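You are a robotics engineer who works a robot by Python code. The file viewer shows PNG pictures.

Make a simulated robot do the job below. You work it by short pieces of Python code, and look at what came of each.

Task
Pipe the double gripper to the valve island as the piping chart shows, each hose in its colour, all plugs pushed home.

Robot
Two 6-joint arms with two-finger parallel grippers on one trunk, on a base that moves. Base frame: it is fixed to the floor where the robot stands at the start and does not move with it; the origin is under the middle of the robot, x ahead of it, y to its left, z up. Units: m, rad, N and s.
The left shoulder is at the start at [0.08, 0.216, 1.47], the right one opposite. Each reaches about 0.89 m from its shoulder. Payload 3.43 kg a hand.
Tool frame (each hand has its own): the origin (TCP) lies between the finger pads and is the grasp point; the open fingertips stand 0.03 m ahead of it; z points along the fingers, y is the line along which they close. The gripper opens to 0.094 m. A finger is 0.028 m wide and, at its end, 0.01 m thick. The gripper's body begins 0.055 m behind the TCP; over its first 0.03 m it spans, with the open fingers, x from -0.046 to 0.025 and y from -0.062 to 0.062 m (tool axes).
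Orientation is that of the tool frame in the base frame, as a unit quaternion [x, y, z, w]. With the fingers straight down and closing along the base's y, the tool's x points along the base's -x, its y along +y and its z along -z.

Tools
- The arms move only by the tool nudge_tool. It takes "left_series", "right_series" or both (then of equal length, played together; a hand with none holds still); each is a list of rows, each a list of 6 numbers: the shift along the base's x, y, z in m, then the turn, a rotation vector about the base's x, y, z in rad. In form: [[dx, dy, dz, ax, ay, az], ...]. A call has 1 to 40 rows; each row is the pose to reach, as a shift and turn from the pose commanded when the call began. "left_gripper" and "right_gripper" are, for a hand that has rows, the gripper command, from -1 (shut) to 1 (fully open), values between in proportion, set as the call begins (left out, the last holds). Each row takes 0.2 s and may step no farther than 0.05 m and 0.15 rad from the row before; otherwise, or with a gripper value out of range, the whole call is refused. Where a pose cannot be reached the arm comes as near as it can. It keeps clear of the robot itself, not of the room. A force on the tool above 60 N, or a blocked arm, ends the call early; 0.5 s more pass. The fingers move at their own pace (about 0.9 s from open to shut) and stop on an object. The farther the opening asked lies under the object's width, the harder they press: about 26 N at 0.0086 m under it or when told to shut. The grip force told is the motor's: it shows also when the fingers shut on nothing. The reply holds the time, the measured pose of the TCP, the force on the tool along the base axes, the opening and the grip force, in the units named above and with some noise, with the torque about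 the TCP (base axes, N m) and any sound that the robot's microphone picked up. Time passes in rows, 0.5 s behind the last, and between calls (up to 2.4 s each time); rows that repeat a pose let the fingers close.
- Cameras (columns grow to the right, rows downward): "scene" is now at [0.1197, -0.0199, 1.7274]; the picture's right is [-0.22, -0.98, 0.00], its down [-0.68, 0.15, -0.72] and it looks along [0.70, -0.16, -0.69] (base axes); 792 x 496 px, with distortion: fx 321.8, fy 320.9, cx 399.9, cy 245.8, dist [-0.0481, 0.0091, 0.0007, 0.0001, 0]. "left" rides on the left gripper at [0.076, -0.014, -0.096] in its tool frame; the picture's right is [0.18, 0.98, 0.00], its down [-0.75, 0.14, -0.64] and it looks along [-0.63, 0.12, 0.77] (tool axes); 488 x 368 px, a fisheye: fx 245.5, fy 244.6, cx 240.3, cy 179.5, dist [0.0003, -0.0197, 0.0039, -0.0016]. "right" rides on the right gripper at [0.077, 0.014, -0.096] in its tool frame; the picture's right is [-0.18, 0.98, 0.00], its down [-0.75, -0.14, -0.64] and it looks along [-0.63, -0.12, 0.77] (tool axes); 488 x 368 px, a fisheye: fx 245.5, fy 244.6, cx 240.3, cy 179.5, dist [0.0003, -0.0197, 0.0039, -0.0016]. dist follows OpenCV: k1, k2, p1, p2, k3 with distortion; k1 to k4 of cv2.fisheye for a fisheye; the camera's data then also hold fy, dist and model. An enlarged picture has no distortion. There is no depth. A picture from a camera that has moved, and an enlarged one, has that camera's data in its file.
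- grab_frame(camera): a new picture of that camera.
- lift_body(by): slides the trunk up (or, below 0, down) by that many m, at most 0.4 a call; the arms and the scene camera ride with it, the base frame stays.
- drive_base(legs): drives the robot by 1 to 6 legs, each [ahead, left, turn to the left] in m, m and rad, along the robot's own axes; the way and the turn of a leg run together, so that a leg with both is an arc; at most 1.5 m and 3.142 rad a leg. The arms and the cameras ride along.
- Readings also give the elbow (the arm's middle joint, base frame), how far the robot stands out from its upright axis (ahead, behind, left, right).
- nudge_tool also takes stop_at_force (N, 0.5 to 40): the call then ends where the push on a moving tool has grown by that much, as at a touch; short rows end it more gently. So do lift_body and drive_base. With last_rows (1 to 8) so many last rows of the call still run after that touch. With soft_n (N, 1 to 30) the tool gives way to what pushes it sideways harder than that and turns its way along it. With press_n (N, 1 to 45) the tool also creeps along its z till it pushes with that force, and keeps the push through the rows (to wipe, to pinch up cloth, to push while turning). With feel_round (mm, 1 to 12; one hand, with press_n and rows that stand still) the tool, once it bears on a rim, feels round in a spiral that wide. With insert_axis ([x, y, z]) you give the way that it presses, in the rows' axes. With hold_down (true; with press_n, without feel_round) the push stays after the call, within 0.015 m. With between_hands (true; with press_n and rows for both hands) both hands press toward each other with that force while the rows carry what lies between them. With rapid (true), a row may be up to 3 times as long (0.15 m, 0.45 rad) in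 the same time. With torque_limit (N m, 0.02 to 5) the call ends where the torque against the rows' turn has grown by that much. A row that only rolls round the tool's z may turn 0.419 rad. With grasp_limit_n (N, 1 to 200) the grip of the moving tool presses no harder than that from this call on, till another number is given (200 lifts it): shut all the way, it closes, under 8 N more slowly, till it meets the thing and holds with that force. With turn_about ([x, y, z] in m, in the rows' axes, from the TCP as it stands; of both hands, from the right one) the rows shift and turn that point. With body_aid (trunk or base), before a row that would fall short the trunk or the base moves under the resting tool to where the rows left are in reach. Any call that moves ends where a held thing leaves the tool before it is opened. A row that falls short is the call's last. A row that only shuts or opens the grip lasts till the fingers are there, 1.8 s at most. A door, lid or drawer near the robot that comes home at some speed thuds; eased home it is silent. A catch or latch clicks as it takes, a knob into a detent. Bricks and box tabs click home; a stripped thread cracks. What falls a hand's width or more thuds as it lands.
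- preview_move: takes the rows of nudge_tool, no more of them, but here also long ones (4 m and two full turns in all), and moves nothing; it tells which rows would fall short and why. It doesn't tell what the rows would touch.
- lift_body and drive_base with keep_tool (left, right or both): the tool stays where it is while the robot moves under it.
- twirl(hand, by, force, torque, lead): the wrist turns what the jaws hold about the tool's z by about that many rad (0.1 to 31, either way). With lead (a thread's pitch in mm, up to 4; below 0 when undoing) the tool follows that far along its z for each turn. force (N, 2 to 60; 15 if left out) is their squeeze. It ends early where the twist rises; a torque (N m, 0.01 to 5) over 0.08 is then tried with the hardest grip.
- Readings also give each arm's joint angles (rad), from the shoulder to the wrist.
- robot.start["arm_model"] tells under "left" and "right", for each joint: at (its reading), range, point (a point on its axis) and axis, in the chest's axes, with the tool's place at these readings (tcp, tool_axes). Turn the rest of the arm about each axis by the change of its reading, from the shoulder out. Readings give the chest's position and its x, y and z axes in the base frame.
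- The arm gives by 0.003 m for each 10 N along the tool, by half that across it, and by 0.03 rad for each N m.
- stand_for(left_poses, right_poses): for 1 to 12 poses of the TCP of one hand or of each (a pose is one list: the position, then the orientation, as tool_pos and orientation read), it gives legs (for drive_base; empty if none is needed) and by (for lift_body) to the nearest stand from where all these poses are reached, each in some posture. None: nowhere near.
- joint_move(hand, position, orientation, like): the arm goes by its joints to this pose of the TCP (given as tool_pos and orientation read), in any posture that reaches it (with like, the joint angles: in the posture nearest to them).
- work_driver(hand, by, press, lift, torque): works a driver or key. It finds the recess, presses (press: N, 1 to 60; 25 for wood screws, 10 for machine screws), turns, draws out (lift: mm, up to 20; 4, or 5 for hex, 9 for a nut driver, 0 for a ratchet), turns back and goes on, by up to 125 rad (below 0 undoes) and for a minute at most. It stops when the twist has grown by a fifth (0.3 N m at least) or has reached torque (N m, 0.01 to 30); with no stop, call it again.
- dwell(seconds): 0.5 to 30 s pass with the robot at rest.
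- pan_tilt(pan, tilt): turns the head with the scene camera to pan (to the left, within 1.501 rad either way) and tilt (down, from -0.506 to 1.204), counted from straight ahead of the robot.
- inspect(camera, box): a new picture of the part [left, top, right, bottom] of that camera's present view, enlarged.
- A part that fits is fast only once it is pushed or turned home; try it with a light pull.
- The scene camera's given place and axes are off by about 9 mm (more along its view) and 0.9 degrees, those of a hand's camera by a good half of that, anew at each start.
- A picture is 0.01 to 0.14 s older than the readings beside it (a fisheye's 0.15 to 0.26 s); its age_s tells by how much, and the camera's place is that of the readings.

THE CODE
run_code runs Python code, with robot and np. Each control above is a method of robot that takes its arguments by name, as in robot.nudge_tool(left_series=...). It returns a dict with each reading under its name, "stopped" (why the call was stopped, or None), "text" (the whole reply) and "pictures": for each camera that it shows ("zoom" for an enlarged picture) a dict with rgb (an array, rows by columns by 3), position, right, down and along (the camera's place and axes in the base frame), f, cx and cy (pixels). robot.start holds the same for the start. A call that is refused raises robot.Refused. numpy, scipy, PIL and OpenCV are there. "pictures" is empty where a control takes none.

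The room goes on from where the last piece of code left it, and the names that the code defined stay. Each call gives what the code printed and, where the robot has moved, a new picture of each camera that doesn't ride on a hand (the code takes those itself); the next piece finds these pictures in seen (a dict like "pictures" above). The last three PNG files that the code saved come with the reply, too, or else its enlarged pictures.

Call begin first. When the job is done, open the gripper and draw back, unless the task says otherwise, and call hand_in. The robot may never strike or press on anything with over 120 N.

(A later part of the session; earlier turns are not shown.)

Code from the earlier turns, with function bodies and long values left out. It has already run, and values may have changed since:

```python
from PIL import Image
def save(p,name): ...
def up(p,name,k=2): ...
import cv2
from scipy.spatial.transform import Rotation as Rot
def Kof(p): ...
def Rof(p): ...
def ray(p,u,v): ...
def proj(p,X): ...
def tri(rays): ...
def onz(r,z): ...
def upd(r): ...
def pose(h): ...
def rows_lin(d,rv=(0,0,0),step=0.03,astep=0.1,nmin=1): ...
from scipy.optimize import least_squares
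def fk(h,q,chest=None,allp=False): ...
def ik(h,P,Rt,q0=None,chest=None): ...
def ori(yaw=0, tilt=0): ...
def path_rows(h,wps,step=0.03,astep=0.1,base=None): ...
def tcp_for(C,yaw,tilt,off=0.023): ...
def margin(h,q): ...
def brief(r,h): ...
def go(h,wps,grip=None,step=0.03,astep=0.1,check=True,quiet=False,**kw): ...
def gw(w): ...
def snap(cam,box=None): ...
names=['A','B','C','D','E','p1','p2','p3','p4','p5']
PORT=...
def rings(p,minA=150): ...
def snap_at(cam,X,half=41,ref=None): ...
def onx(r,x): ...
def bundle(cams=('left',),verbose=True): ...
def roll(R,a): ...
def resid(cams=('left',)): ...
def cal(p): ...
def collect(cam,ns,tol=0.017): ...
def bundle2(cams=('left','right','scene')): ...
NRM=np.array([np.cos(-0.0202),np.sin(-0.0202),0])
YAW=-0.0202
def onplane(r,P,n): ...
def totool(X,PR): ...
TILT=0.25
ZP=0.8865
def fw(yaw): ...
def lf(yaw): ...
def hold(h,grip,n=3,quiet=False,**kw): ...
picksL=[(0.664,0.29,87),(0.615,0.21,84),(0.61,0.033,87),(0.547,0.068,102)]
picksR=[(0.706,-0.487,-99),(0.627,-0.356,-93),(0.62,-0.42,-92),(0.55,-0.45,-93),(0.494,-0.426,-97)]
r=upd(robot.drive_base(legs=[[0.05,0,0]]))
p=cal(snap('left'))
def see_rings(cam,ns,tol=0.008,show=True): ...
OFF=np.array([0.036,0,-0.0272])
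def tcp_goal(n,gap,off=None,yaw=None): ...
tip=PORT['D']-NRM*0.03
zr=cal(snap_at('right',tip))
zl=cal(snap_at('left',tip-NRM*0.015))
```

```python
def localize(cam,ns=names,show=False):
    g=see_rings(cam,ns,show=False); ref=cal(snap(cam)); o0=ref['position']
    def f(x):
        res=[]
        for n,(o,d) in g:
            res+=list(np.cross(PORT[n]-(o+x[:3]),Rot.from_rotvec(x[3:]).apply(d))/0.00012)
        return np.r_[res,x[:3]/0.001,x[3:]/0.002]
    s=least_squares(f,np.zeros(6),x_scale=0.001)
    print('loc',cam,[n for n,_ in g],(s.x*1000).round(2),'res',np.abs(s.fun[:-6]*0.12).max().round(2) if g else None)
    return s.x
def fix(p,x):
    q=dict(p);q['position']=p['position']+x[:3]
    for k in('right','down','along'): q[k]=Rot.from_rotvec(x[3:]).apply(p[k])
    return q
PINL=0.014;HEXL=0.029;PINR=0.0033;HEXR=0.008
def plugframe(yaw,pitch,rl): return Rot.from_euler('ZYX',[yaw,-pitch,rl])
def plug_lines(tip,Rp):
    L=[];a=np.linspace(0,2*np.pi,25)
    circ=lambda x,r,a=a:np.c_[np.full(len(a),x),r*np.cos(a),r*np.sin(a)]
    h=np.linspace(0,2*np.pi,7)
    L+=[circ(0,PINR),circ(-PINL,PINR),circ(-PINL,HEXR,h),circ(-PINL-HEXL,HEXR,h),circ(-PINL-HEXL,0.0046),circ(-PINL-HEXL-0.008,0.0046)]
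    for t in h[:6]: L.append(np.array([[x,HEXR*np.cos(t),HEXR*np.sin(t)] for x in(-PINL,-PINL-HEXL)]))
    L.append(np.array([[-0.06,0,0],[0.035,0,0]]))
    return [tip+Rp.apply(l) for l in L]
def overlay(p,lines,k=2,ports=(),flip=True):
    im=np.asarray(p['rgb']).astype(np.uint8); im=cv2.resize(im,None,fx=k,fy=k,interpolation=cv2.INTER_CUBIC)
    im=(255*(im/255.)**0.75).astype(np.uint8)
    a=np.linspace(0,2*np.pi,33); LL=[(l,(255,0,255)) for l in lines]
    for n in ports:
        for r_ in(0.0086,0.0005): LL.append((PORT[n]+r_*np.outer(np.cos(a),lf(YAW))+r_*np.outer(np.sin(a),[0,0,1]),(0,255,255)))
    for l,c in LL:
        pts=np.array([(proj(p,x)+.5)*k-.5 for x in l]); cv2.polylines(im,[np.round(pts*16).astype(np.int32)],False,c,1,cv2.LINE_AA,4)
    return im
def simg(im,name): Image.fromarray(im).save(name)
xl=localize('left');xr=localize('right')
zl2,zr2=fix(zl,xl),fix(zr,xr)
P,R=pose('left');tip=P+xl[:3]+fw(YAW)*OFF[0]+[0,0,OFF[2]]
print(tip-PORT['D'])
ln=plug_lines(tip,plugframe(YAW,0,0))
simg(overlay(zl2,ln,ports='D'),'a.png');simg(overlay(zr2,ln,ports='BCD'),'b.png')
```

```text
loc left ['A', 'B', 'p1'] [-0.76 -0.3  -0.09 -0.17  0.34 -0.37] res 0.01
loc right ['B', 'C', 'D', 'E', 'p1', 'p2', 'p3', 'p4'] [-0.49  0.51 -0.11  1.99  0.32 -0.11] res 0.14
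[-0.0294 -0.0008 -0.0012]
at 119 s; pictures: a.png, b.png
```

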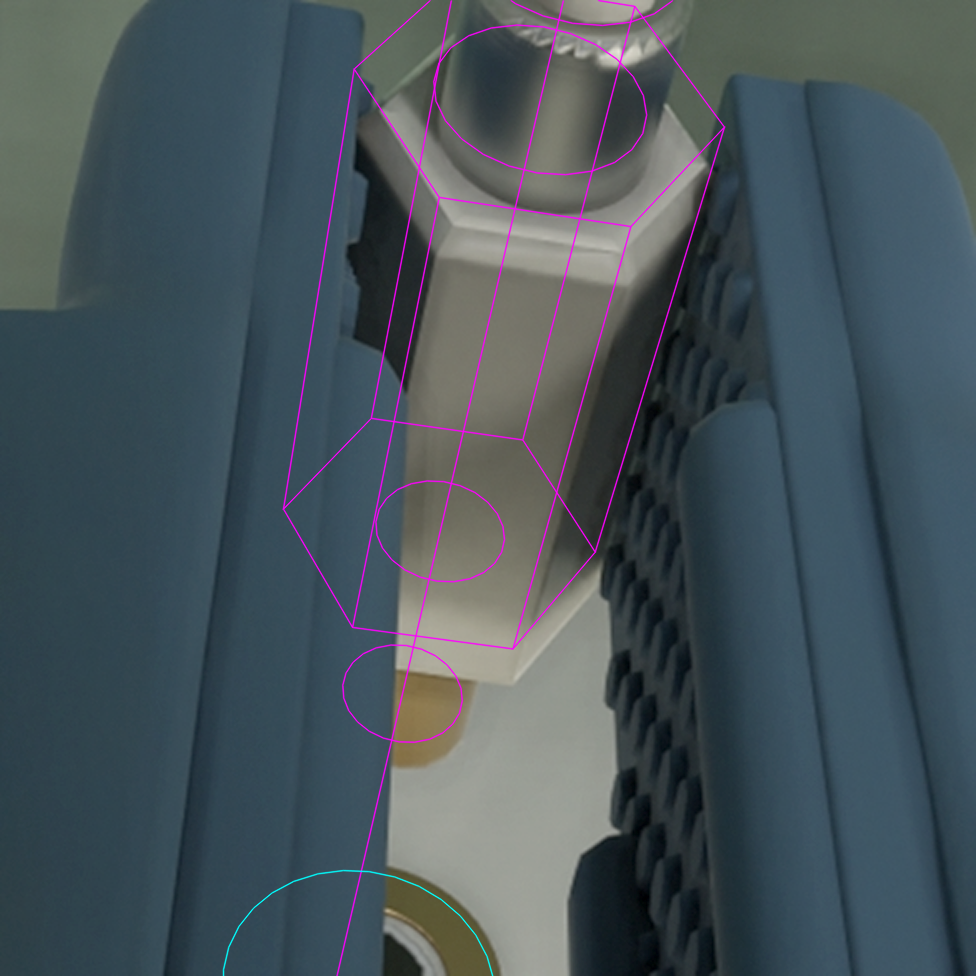

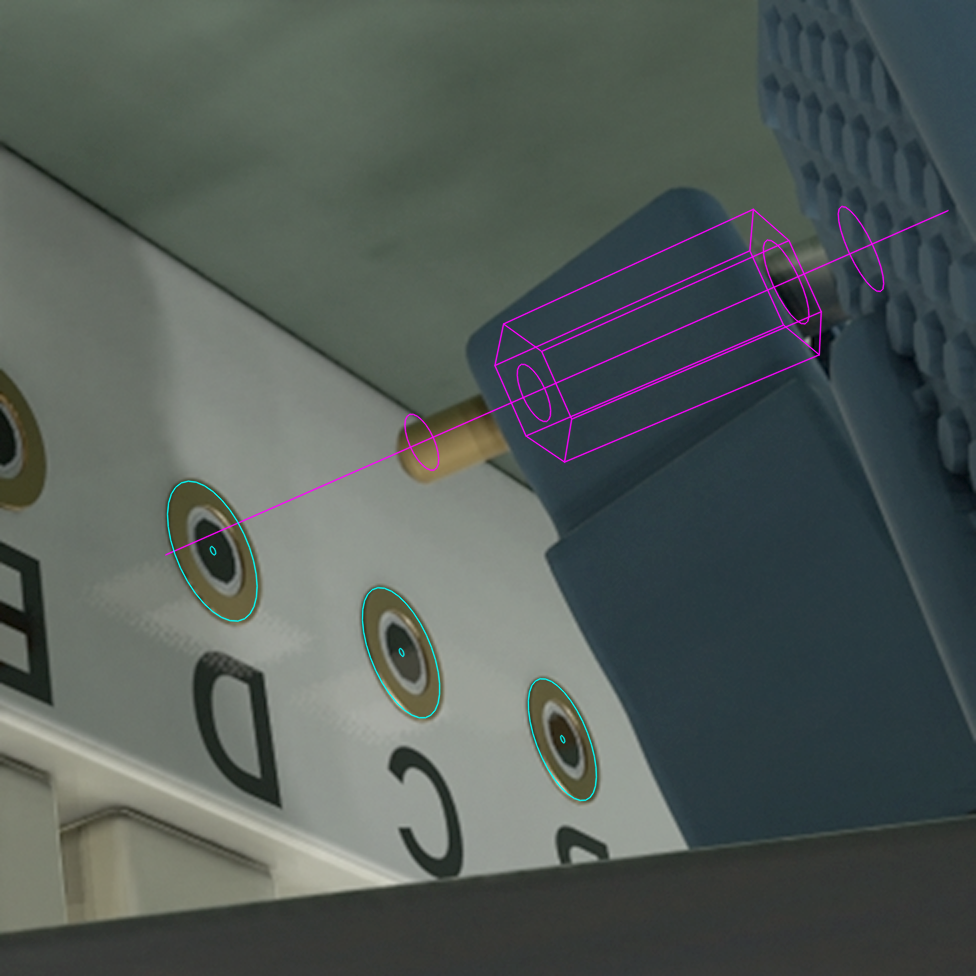

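```python
def r2(p,u,v,k=2): return ray(p,(u+.5)/k-.5,(v+.5)/k-.5)
def fitplug(tip0,verts=(),sil=(),tipo=(),yaw0=None,fer=()):
    yaw0=YAW if yaw0 is None else yaw0
    a=np.linspace(0,2*np.pi,181)
    def f(x):
        tip=x[:3];Rp=plugframe(*x[3:]);ax=Rp.apply([1,0,0]);res=[]
        for (o,d),(xx,ang) in verts:
            X=tip+Rp.apply([xx,HEXR*np.cos(np.radians(ang)),HEXR*np.sin(np.radians(ang))]);res+=list(np.cross(X-o,d))
        for (o,d) in sil:
            n=np.cross(ax,d);n/=np.linalg.norm(n);res.append(abs((o-tip)@n)-PINR)
        for (o,d) in fer:
            n=np.cross(ax,d);n/=np.linalg.norm(n);res.append(abs((o-tip)@n)-0.0046)
        C=tip+Rp.apply(np.c_[np.full(len(a),-0.0003),0.003*np.cos(a),0.003*np.sin(a)])
        for (o,d) in tipo:
            e=ax-d*(ax@d);e/=np.linalg.norm(e)
            res.append(((C-o)@e).max())
        return np.r_[np.array(res)/0.00015,(x[:3]-tip0)/0.003,(x[3]-yaw0)/0.02,x[4]/0.06,x[5]/0.3]
    s=least_squares(f,np.r_[tip0,yaw0,0,0],x_scale=[1e-3]*3+[0.02]*3)
    print('tip',s.x[:3],'ypr',s.x[3:],'res',(s.fun[:-6]*0.15).round(2),'sd',np.sqrt(np.diag(np.linalg.inv(s.jac.T@s.jac))))
    return s.x
x=fitplug(tip,verts=[(r2(zl2,514,684),(-0.014,60)),(r2(zl2,434,252),(-0.0422,120)),(r2(zl2,631,283),(-0.0422,60))],
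  sil=[r2(zr2,440,412),r2(zr2,480,397),r2(zr2,440,481),r2(zr2,500,457),r2(zl2,472,700)],tipo=[r2(zr2,397,455),r2(zl2,403,767)])
print(x[:3]-PORT['D'],x[:3]-P-xl[:3])
HEXL=0.0282
ln=plug_lines(x[:3],plugframe(*x[3:]))
simg(overlay(zl2,ln,ports='D'),'a.png');simg(overlay(zr2,ln,ports='BCD'),'b.png')
```

```text
tip [0.8135 0.0117 0.9218] ypr [-0.0192  0.0131 -0.003 ] res [-0.02  0.15 -0.01 -0.12  0.06 -0.11  0.12 -0.03  0.11  0.15 -0.18  0.05  0.31 -0.09 -0.34  0.32] sd [0.0002 0.0002 0.0001 0.0048 0.0046 0.0228]
[-0.0277 -0.0005  0.0002] [ 0.0376 -0.0004 -0.0258]
at 119 s; pictures: a.png, b.png
```

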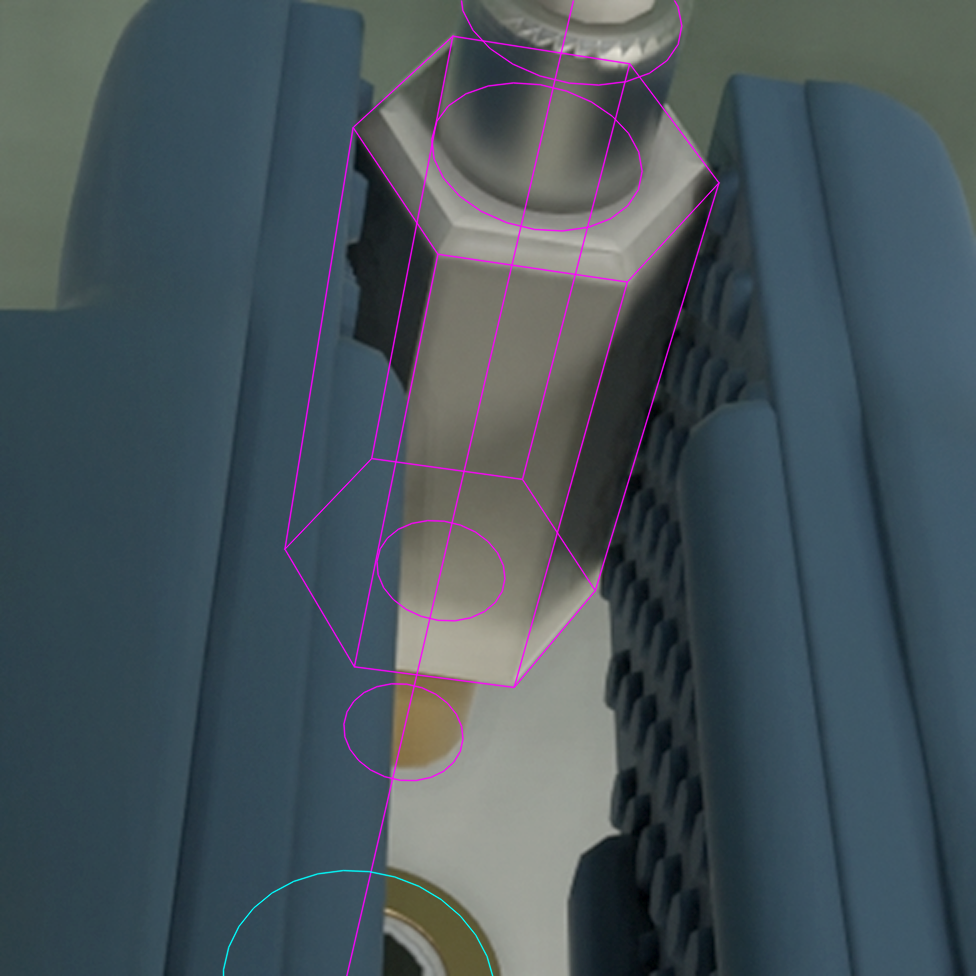

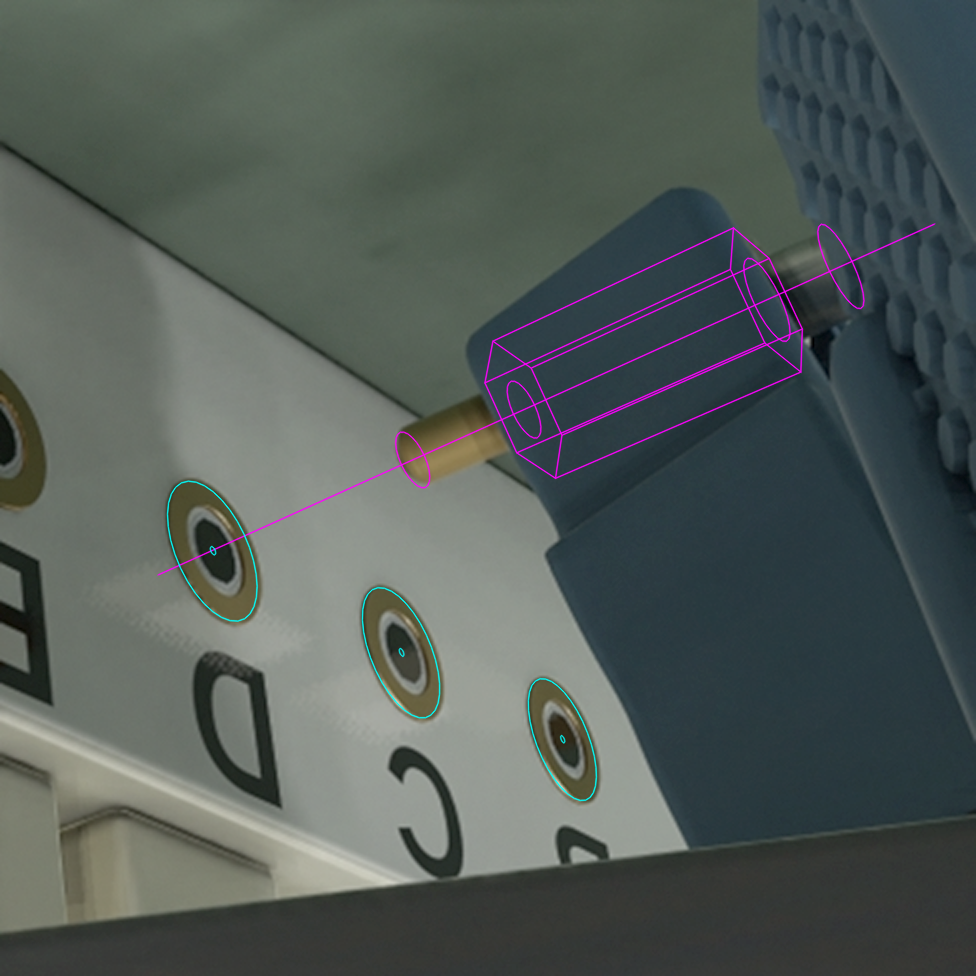

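```python
HELD={}
def set_held(h,camfix,x):
    Rc=Rof(camfix); HELD[h]=(Rc.T@(x[:3]-camfix['position']),Rot.from_matrix(Rc).inv()*plugframe(*x[3:]))
def held_now(h,camfix):
    Rc=Rof(camfix); return camfix['position']+Rc@HELD[h][0],Rot.from_matrix(Rc)*HELD[h][1]
set_held('left',zl2,x)
def shift(h,d,n=3,rv=(0,0,0),still=0,quiet=True,**kw):
    d=np.array(d,float);rv=np.array(rv,float)
    rows=[[float(v) for v in np.r_[d*i/n,rv*i/n]] for i in range(1,n+1)]; rows+=[rows[-1]]*still
    r=upd(robot.nudge_tool(**{h+'_series':rows},**kw))
    if not quiet or r['stopped']: brief(r,h)
    return r
def tiperr(h,n,gap,ns=None):
    upd(robot.dwell(seconds=0.5))
    xl=localize(h,ns or names); c=fix(cal(snap(h)),xl); tip,Rp=held_now(h,c)
    e=PORT[n]-NRM*gap-tip
    print('  need (fwd,left,up) mm',(np.array([e@NRM,e@lf(YAW),e[2]])*1000).round(2),'plug ypr',Rp.as_euler('ZYX').round(3))
    return e,xl,tip,Rp
def servo(h,n,gap,it=4,tol=0.0005,ns=None):
    for i in range(it):
        e,xl,tip,Rp=tiperr(h,n,gap,ns)
        if np.linalg.norm(e-NRM*(e@NRM))<tol and abs(e@NRM)<0.0015: break
        if i==it-1: break
        shift(h,e,n=max(2,int(np.linalg.norm(e)/0.006)))
    return e,xl,tip,Rp
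def twoviews(h,n,xl,tip,Rp,loc=True):
    o='right' if h=='left' else 'left'
    xr=localize(o) if loc else np.zeros(6)
    a=fix(cal(snap_at(h,tip-NRM*0.015)),xl); b=fix(cal(snap_at(o,tip-NRM*0.005)),xr)
    ln=plug_lines(tip,Rp)
    simg(overlay(a,ln,ports=[n]),'a.png');simg(overlay(b,ln,ports=[n]),'b.png')
    return a,b
e,xl,tip,Rp=servo('left','D',0.004)
a,b=twoviews('left','D',xl,tip,Rp)
```

```text
loc left ['A', 'B', 'p1'] [-0.72 -0.14 -0.18 -0.29  0.38 -0.21] res 0.02
  need (fwd,left,up) mm [23.68  1.   -0.13] plug ypr [-0.019 -0.013 -0.003]
loc left ['A', 'B', 'E'] [-0.06 -0.7  -0.82 -0.3   0.45 -0.43] res 0.02
  need (fwd,left,up) mm [ 0.03 -0.09 -0.13] plug ypr [-0.02  -0.014 -0.003]
loc right ['E', 'p1', 'p2', 'p3', 'p4'] [-0.41  0.9  -0.17  0.98  0.34 -0.46] res 0.06
at 122 s; pictures: scene, a.png, b.png
```

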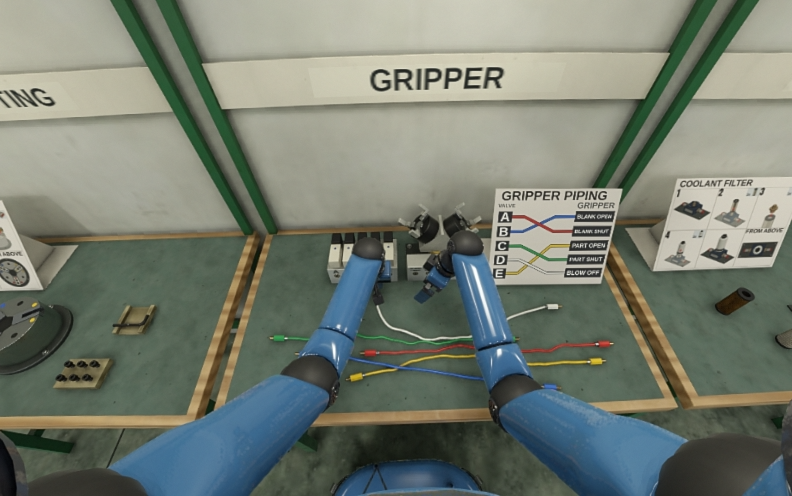

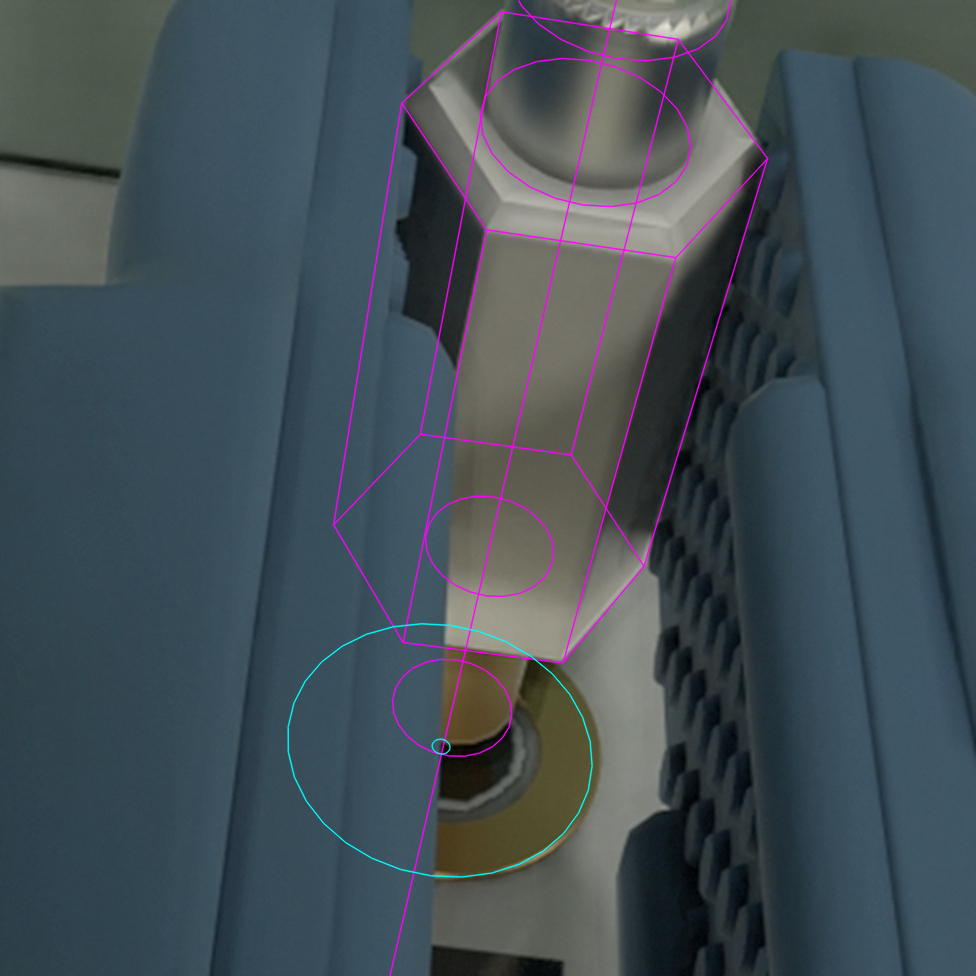

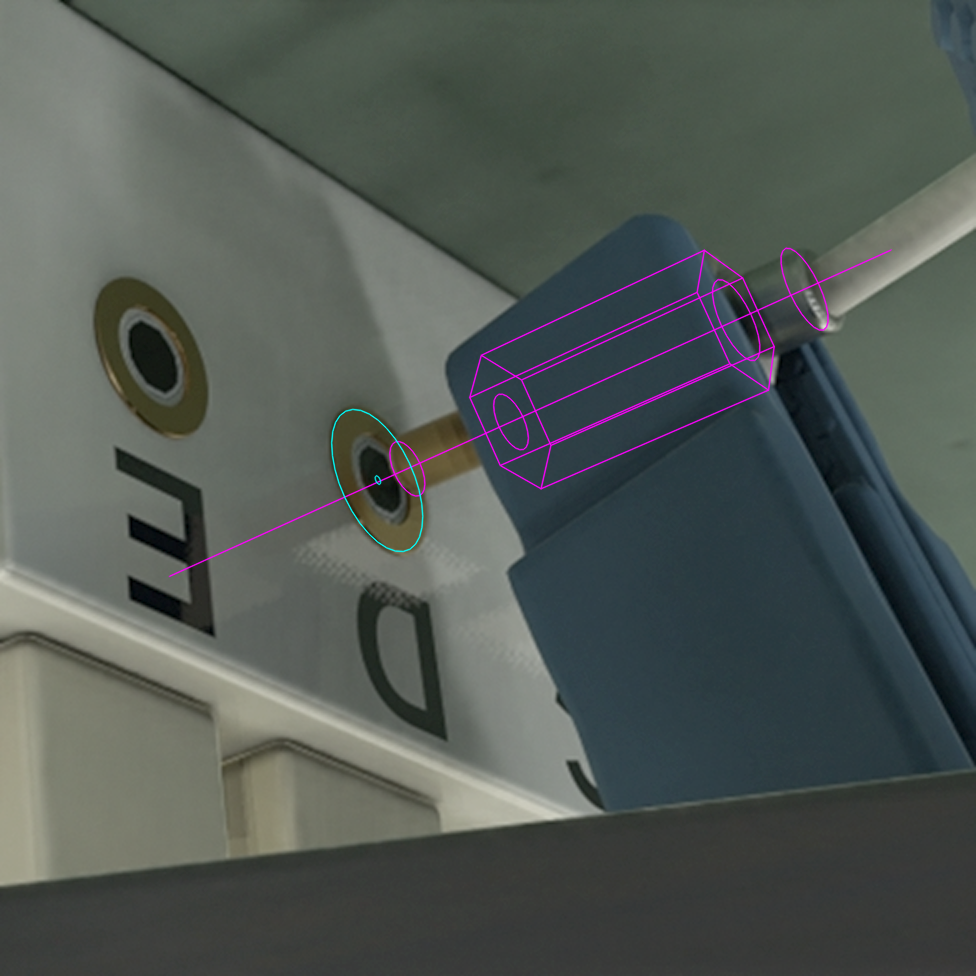

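```python
P0=pose('left')[0]
for i in range(5):
    r=shift('left',NRM*0.004,n=4,still=2,stop_at_force=8)
    P=pose('left')[0];print(i,((P-P0)*1000).round(1),r.get('left_mean force'),r['left_wrist_force'],[l for l in r['text'].split('\n') if 'sound' in l or 'click' in l or 'heard' in l])
    if r['stopped']: break
e,xl,tip,Rp=tiperr('left','D',-0.014)
a,b=twoviews('left','D',xl,tip,Rp)
```

```text
0 [ 5.2 -1.  -2. ] [-0.13, 0.32, -0.42] [0.4, 1.8, 0.1] []
1 [ 7.2 -0.7 -1.7] [-2.82, 0.52, 0.62] [-3.0, 0.6, 1.0] []
2 [11.  -0.4 -1.4] [-3.6, 2.21, -0.84] [-3.4, 2.6, -0.7] []
3 [12.4  1.4 -0.2] [-8.0, 1.28, 1.65] [-8.7, 1.0, 1.7] []
4 [15.9 -0.4 -0.7] [-8.51, 2.28, 0.99] [-7.1, 2.3, -0.6] ['heard: snap']
loc left ['A', 'B', 'E'] [ 1.17  0.76  0.34  1.13 -0.6  -0.84] res 0.03
  need (fwd,left,up) mm [ 1.87 -0.04 -0.45] plug ypr [-0.016 -0.003  0.   ]
loc right ['E', 'p1', 'p3', 'p4'] [-0.81 -0.32  0.43  0.49  0.2   0.41] res 0.05
at 129 s; pictures: scene, a.png, b.png
```

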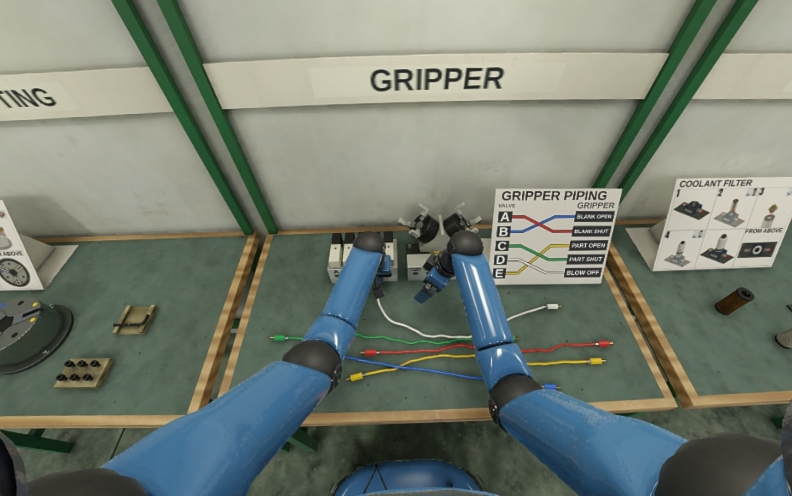

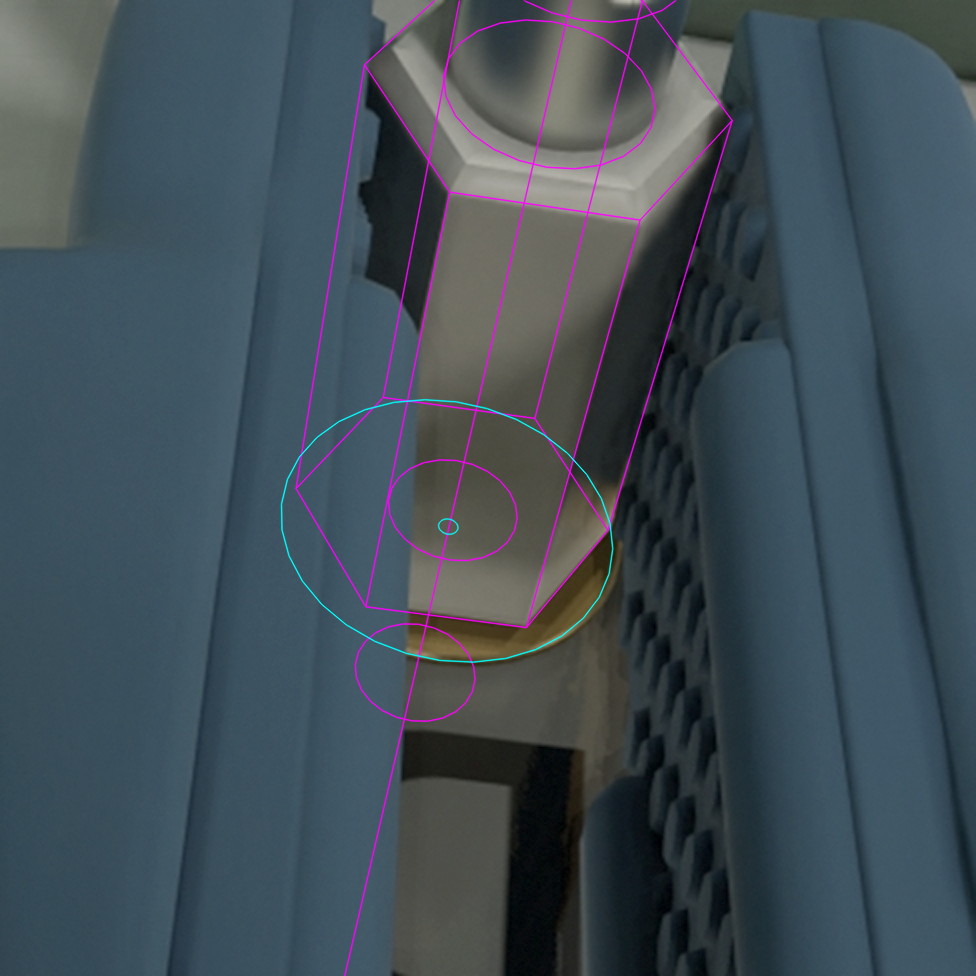

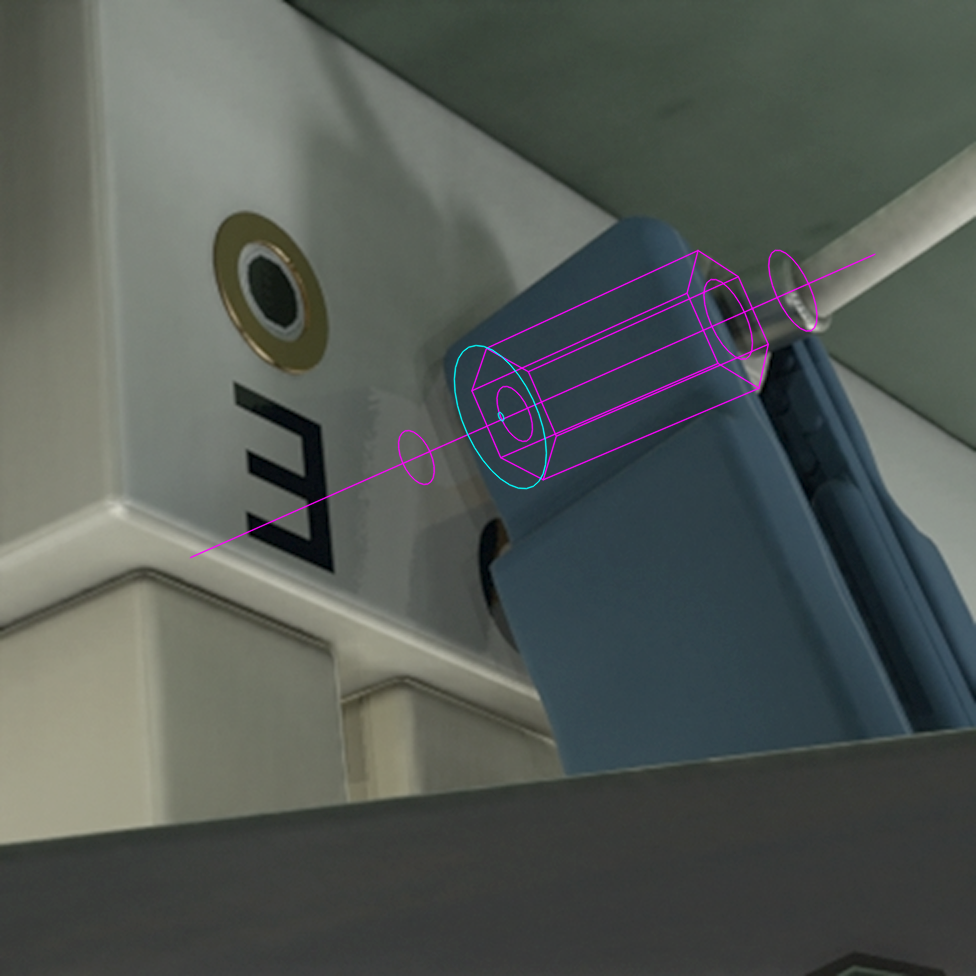

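```python
def heard(r): return [l for l in r['text'].split('\n') if 'heard' in l]
for i in range(3):
    r=shift('left',NRM*0.002,n=2,still=3)
    P=pose('left')[0];print(i,((P-P0)*1000).round(1),r.get('left_mean force'),heard(r))
    e,xl,tip,Rp=tiperr('left','D',-0.014)
    if r['left_mean force'][0]<-16: break
a,b=twoviews('left','D',xl,tip,Rp)
```

```text
0 [18.2 -0.4 -0.5] [-9.4, 2.62, 0.15] []
loc left ['A', 'B', 'E'] [-0.22 -0.17 -0.24  1.24  0.16 -1.26] res 0.04
  need (fwd,left,up) mm [ 0.7  -0.07 -0.44] plug ypr [-0.017 -0.001  0.   ]
1 [18.2 -0.4 -0.5] [-12.97, 2.48, 2.29] []
loc left ['A', 'B', 'E'] [-0.26 -0.15 -0.33  1.26  0.22 -1.26] res 0.04
  need (fwd,left,up) mm [ 0.65 -0.07 -0.42] plug ypr [-0.016 -0.     0.   ]
2 [18.3 -0.4 -0.4] [-16.22, 2.5, 2.72] []
loc left ['A', 'B', 'E'] [-0.46 -0.81 -0.96  0.73  0.58 -1.44] res 0.04
  need (fwd,left,up) mm [ 0.62 -0.1  -0.44] plug ypr [-0.017 -0.001  0.001]
loc right ['E', 'p1', 'p3', 'p4'] [ 1.   -0.55 -0.92  0.47 -0.04 -2.06] res 0.05
at 134 s; pictures: scene, a.png, b.png
```

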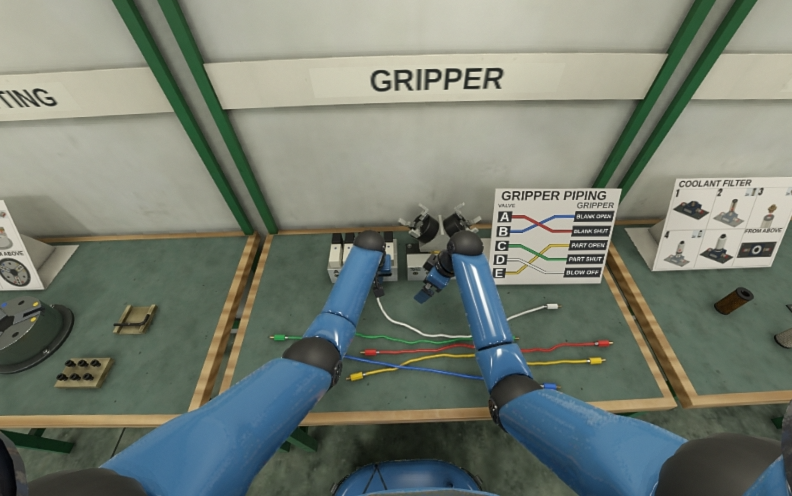

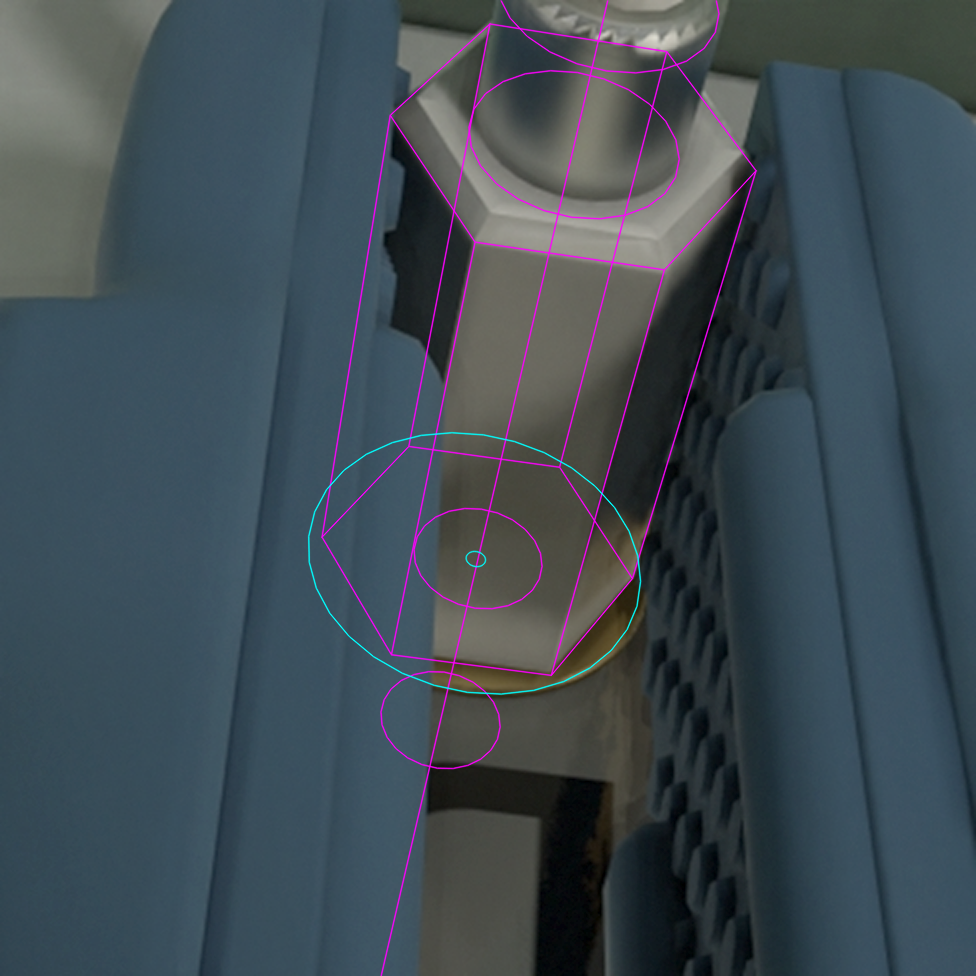

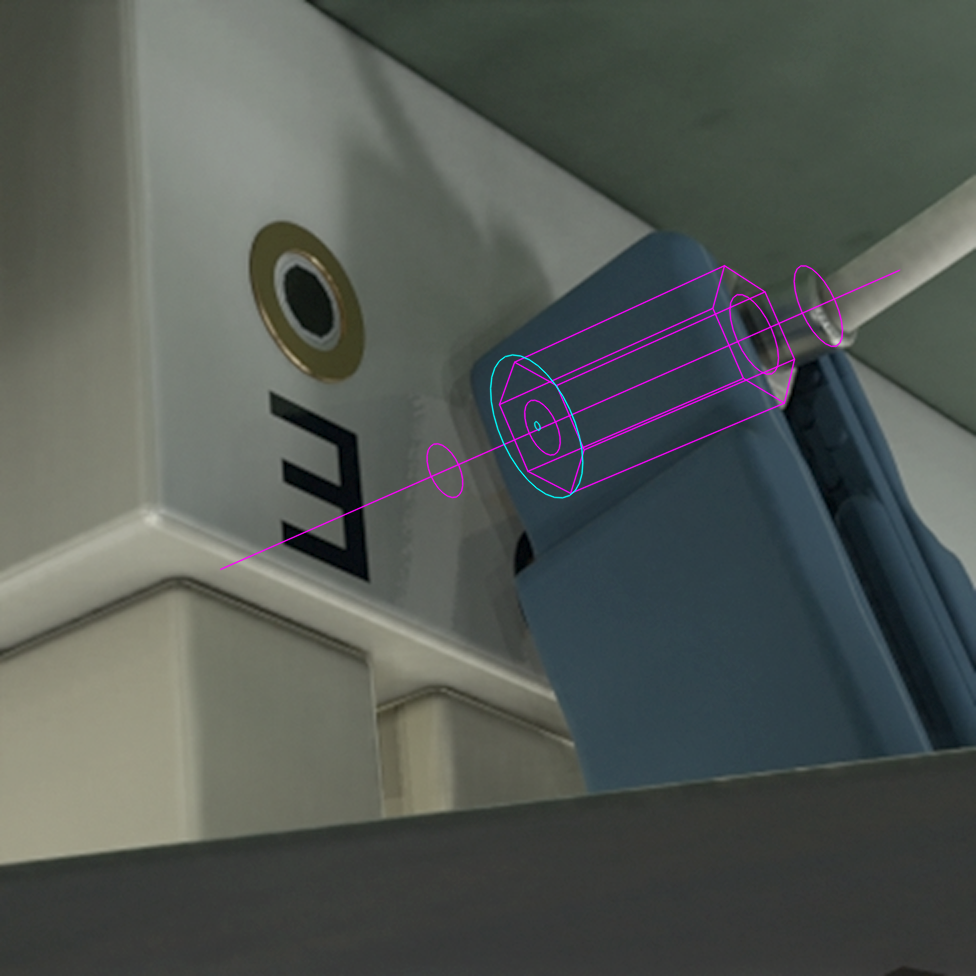

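```python
for d in (0.006,0.003,0.002,0.002):
    r=shift('left',-NRM*d,n=2,still=3)
    P=pose('left')[0];print(((P-P0)*1000).round(1),r.get('left_mean force'),heard(r))
    if r['left_mean force'][0]>3.5: break
e,xl,tip,Rp=tiperr('left','D',-0.014)
```

```text
[18.1 -0.3 -0.6] [-7.82, 1.93, 1.15] []
[18.  -0.3 -0.7] [-1.01, 1.98, -1.7] []
[17.9 -0.3 -0.9] [2.87, 2.3, -2.36] []
[17.8 -0.3 -1. ] [6.56, 1.98, -3.4] []
loc left ['A', 'B', 'E'] [ 0.14 -0.1  -0.96  0.06  0.38 -0.23] res 0.02
  need (fwd,left,up) mm [ 0.73 -0.06 -0.59] plug ypr [-0.017 -0.019 -0.002]
at 139 s; pictures: scene, 504_zoom.png, 505_zoom.png, 506_zoom.png
```

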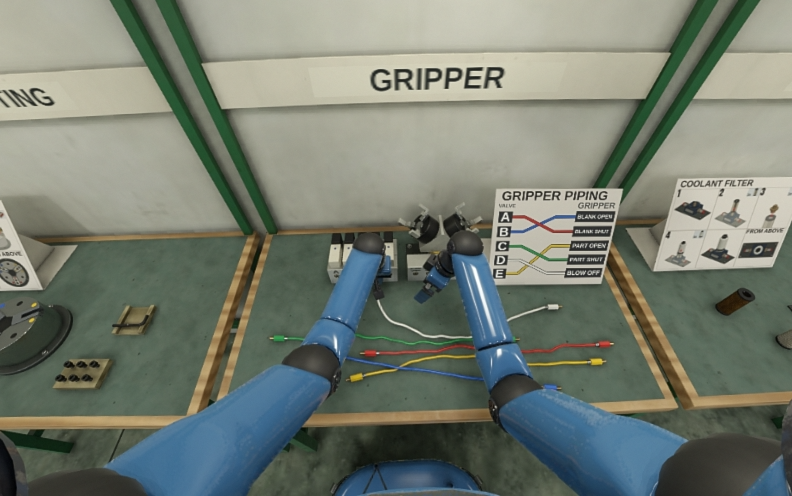

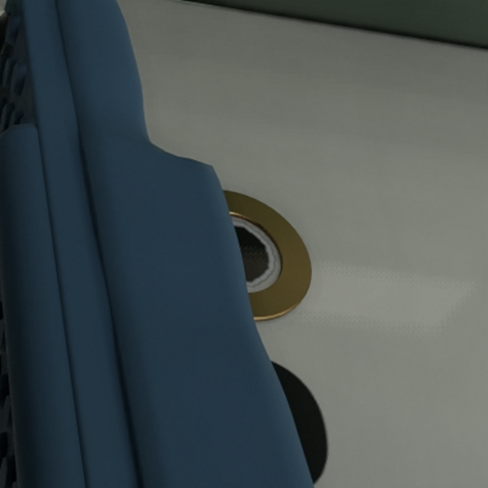

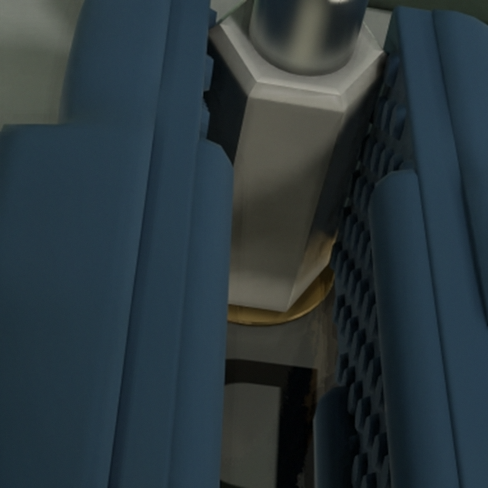

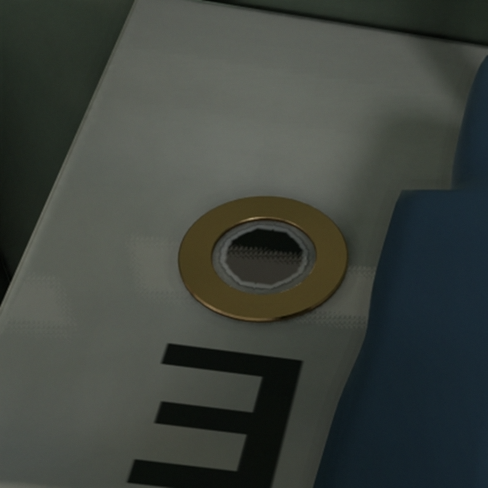

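```python
r=shift('left',NRM*0.004,n=2,still=2);print(r['left_mean force'])
hold('left',gw(0.026),3)
P,R=pose('left')
go('left',[(P+[-0.012,0,0.03],R,4),(P+[-0.04,0.0,0.06],R,2),([0.74,0.12,1.02],R)])
upd(robot.dwell(seconds=0.5))
b=cal(snap_at('right',PORT['D']-NRM*0.015));save(b,'a.png')
go('right',[([0.72,-0.25,1.03],ori(0.3,0.4)),([0.60,-0.62,1.05],ori(-0.9,0.45))])
Z6=cal(snap('scene',[260,225,620,410]));save(Z6,'b.png')
```

```text
[0.92, 2.51, -1.73]
left t 140.8 pos [0.8178, 0.0127, 0.9488] q [0.009, 0.992, -0.003, 0.124] F [-0.2, -0.7, 0.2] w 0.0261 g 0.2 stopped: None
left t 143.3 pos [0.7395, 0.1206, 1.0196] q [0.01, 0.992, -0.001, 0.125] F [0.6, -0.9, 0.4] w 0.0261 g 0.1 stopped: None
right t 149.1 pos [0.6007, -0.6188, 1.0486] q [0.425, 0.878, -0.094, 0.199] F [-0.4, -0.1, -0.6] w 0.0939 g 0.1 stopped: None
at 149 s; pictures: scene, a.png, b.png
```

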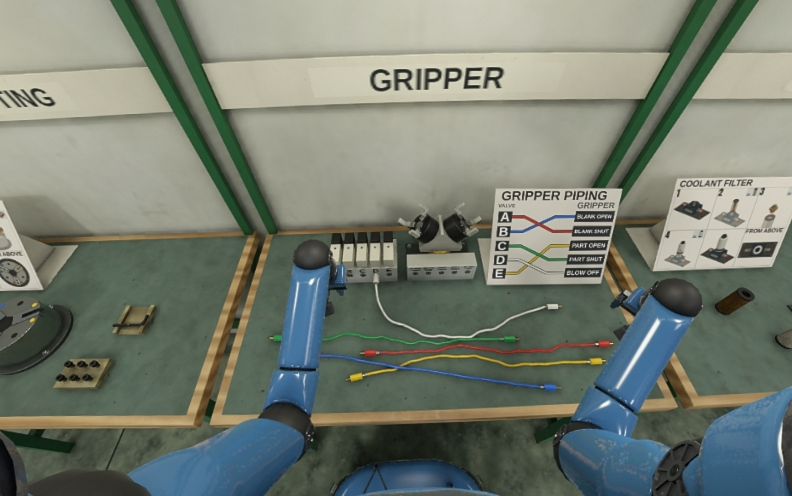

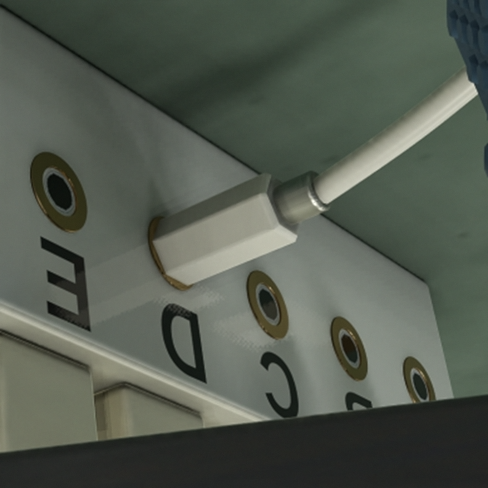

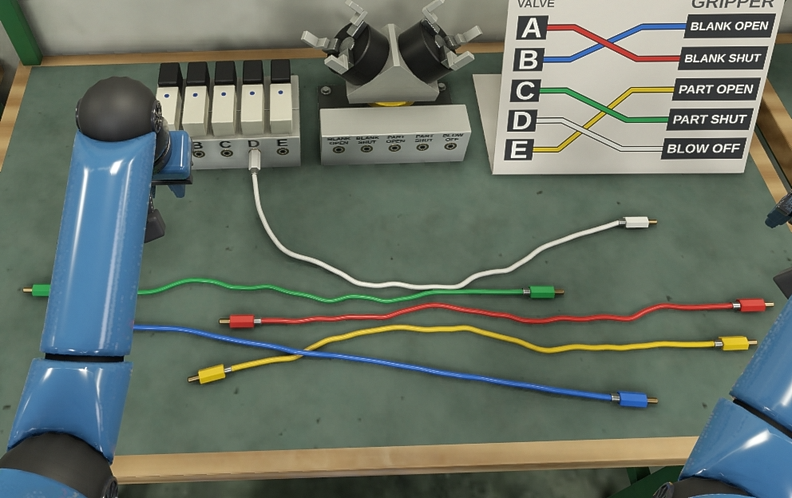

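```python
from scipy.optimize import minimize
def colmask(im,col):
    im=cv2.GaussianBlur(np.asarray(im).astype(np.float32),(0,0),1.0); R_,G,B=im[...,0],im[...,1],im[...,2]; S=R_+G+B+15
    if col=='w': return (R_>0.93*G)&(B>0.8*R_)&(G>55)
    if col=='r': return (R_>1.8*G)&(R_>30)
    if col=='b': return (B>1.35*G)&(B>2.2*R_)&(B>45)
    if col=='g': return (G>1.9*R_)&(G>1.35*B)&(G>25)
    if col=='y': return (R_>2.2*B)&(G>2*B)&(G>0.72*R_)&(R_>G)&(R_>40)
def hexpts(tip,Rp):
    h=np.arange(6)*np.pi/3
    pts=np.vstack([np.c_[np.full(6,x),r*np.cos(h),r*np.sin(h)] for x,r in((-PINL,HEXR),(-PINL-HEXL,HEXR),(-PINL-HEXL-0.0012,0.007))])
    return tip+Rp.apply(pts)
def projv(p,X):
    c=(X-p['position'])@Rof(p); return np.c_[p['cx']+p['f']*c[:,0]/c[:,2],p['cy']+p['f']*c[:,1]/c[:,2]]
def render(p,tip,Rp):
    m=np.zeros(p['rgb'].shape[:2],np.uint8); hull=cv2.convexHull(projv(p,hexpts(tip,Rp)).astype(np.float32))
    cv2.fillConvexPoly(m,np.round(hull*16).astype(np.int32),255,cv2.LINE_AA,4); return m/255.
def fit_table(p,col,tip0,yaw0,z=None):
    z=ZP if z is None else z
    m=colmask(p['rgb'],col).astype(np.float32); w=cv2.GaussianBlur(m*2-1,(0,0),1.5)
    def mk(x):
        yw=yaw0+x[2]*0.05; c=np.array([tip0[0],tip0[1],z])-fw(yaw0)*0.028+[x[0]*0.001,x[1]*0.001,0]
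        return c+fw(yw)*0.028,plugframe(yw,0,0)
    def f(x): return -(render(p,*mk(x))*w).sum()
    c=sorted([(f([a,b,0]),a,b) for a in range(-9,10,3) for b in range(-9,10,3)])[0]
    x0=np.array([c[1],c[2],0.]);s=minimize(f,x0,method='Nelder-Mead',options=dict(initial_simplex=np.vstack([x0,x0+2*np.eye(3)]),xatol=0.02,fatol=1))
    tip,Rp=mk(s.x); sc=-s.fun/render(p,tip,Rp).sum()
    print('plug tip',tip,'yaw',np.degrees(yaw0+s.x[2]*0.05).round(1),'score',round(sc,2))
    return tip,yaw0+s.x[2]*0.05
GRAB=0.0385
def from_scene(Z,a,b):
    A,B=onz(ray(Z,*a),ZP),onz(ray(Z,*b),ZP); return A,np.arctan2(*(A-B)[[1,0]])
def hover(h,col,tip,yw,z=0.94,w=0.034,via=()):
    T=tip-fw(yw)*GRAB;T[2]=z;Rt=ori(yw,TILT)
    P=pose(h)[0]
    wp=list(via)+([([T[0],T[1],max(z,0.975)],Rt)] if np.linalg.norm((P-T)[:2])>0.02 else [])+[(T,Rt,2)]
    go(h,wp,grip=gw(w),quiet=True);upd(robot.dwell(seconds=0.5))
    zz=cal(snap_at(h,tip-fw(yw)*0.028,half=55))
    tip,yw=fit_table(zz,col,tip,yw)
    simg(overlay(zz,plug_lines(tip,plugframe(yw,0,0))),'a.png'); up(snap(h),'b.png')
    return tip,yw
tip,yw=from_scene(Z6,(657,222),(619,222));print(tip,np.degrees(yw))
tip,yw=hover('right','w',tip,yw)
```

```text
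[ 0.718  -0.5359  0.8865] -93.17476755569443
plug tip [ 0.7192 -0.5341  0.8865] yaw -92.1 score 0.93
at 153 s; pictures: scene, a.png, b.png
```

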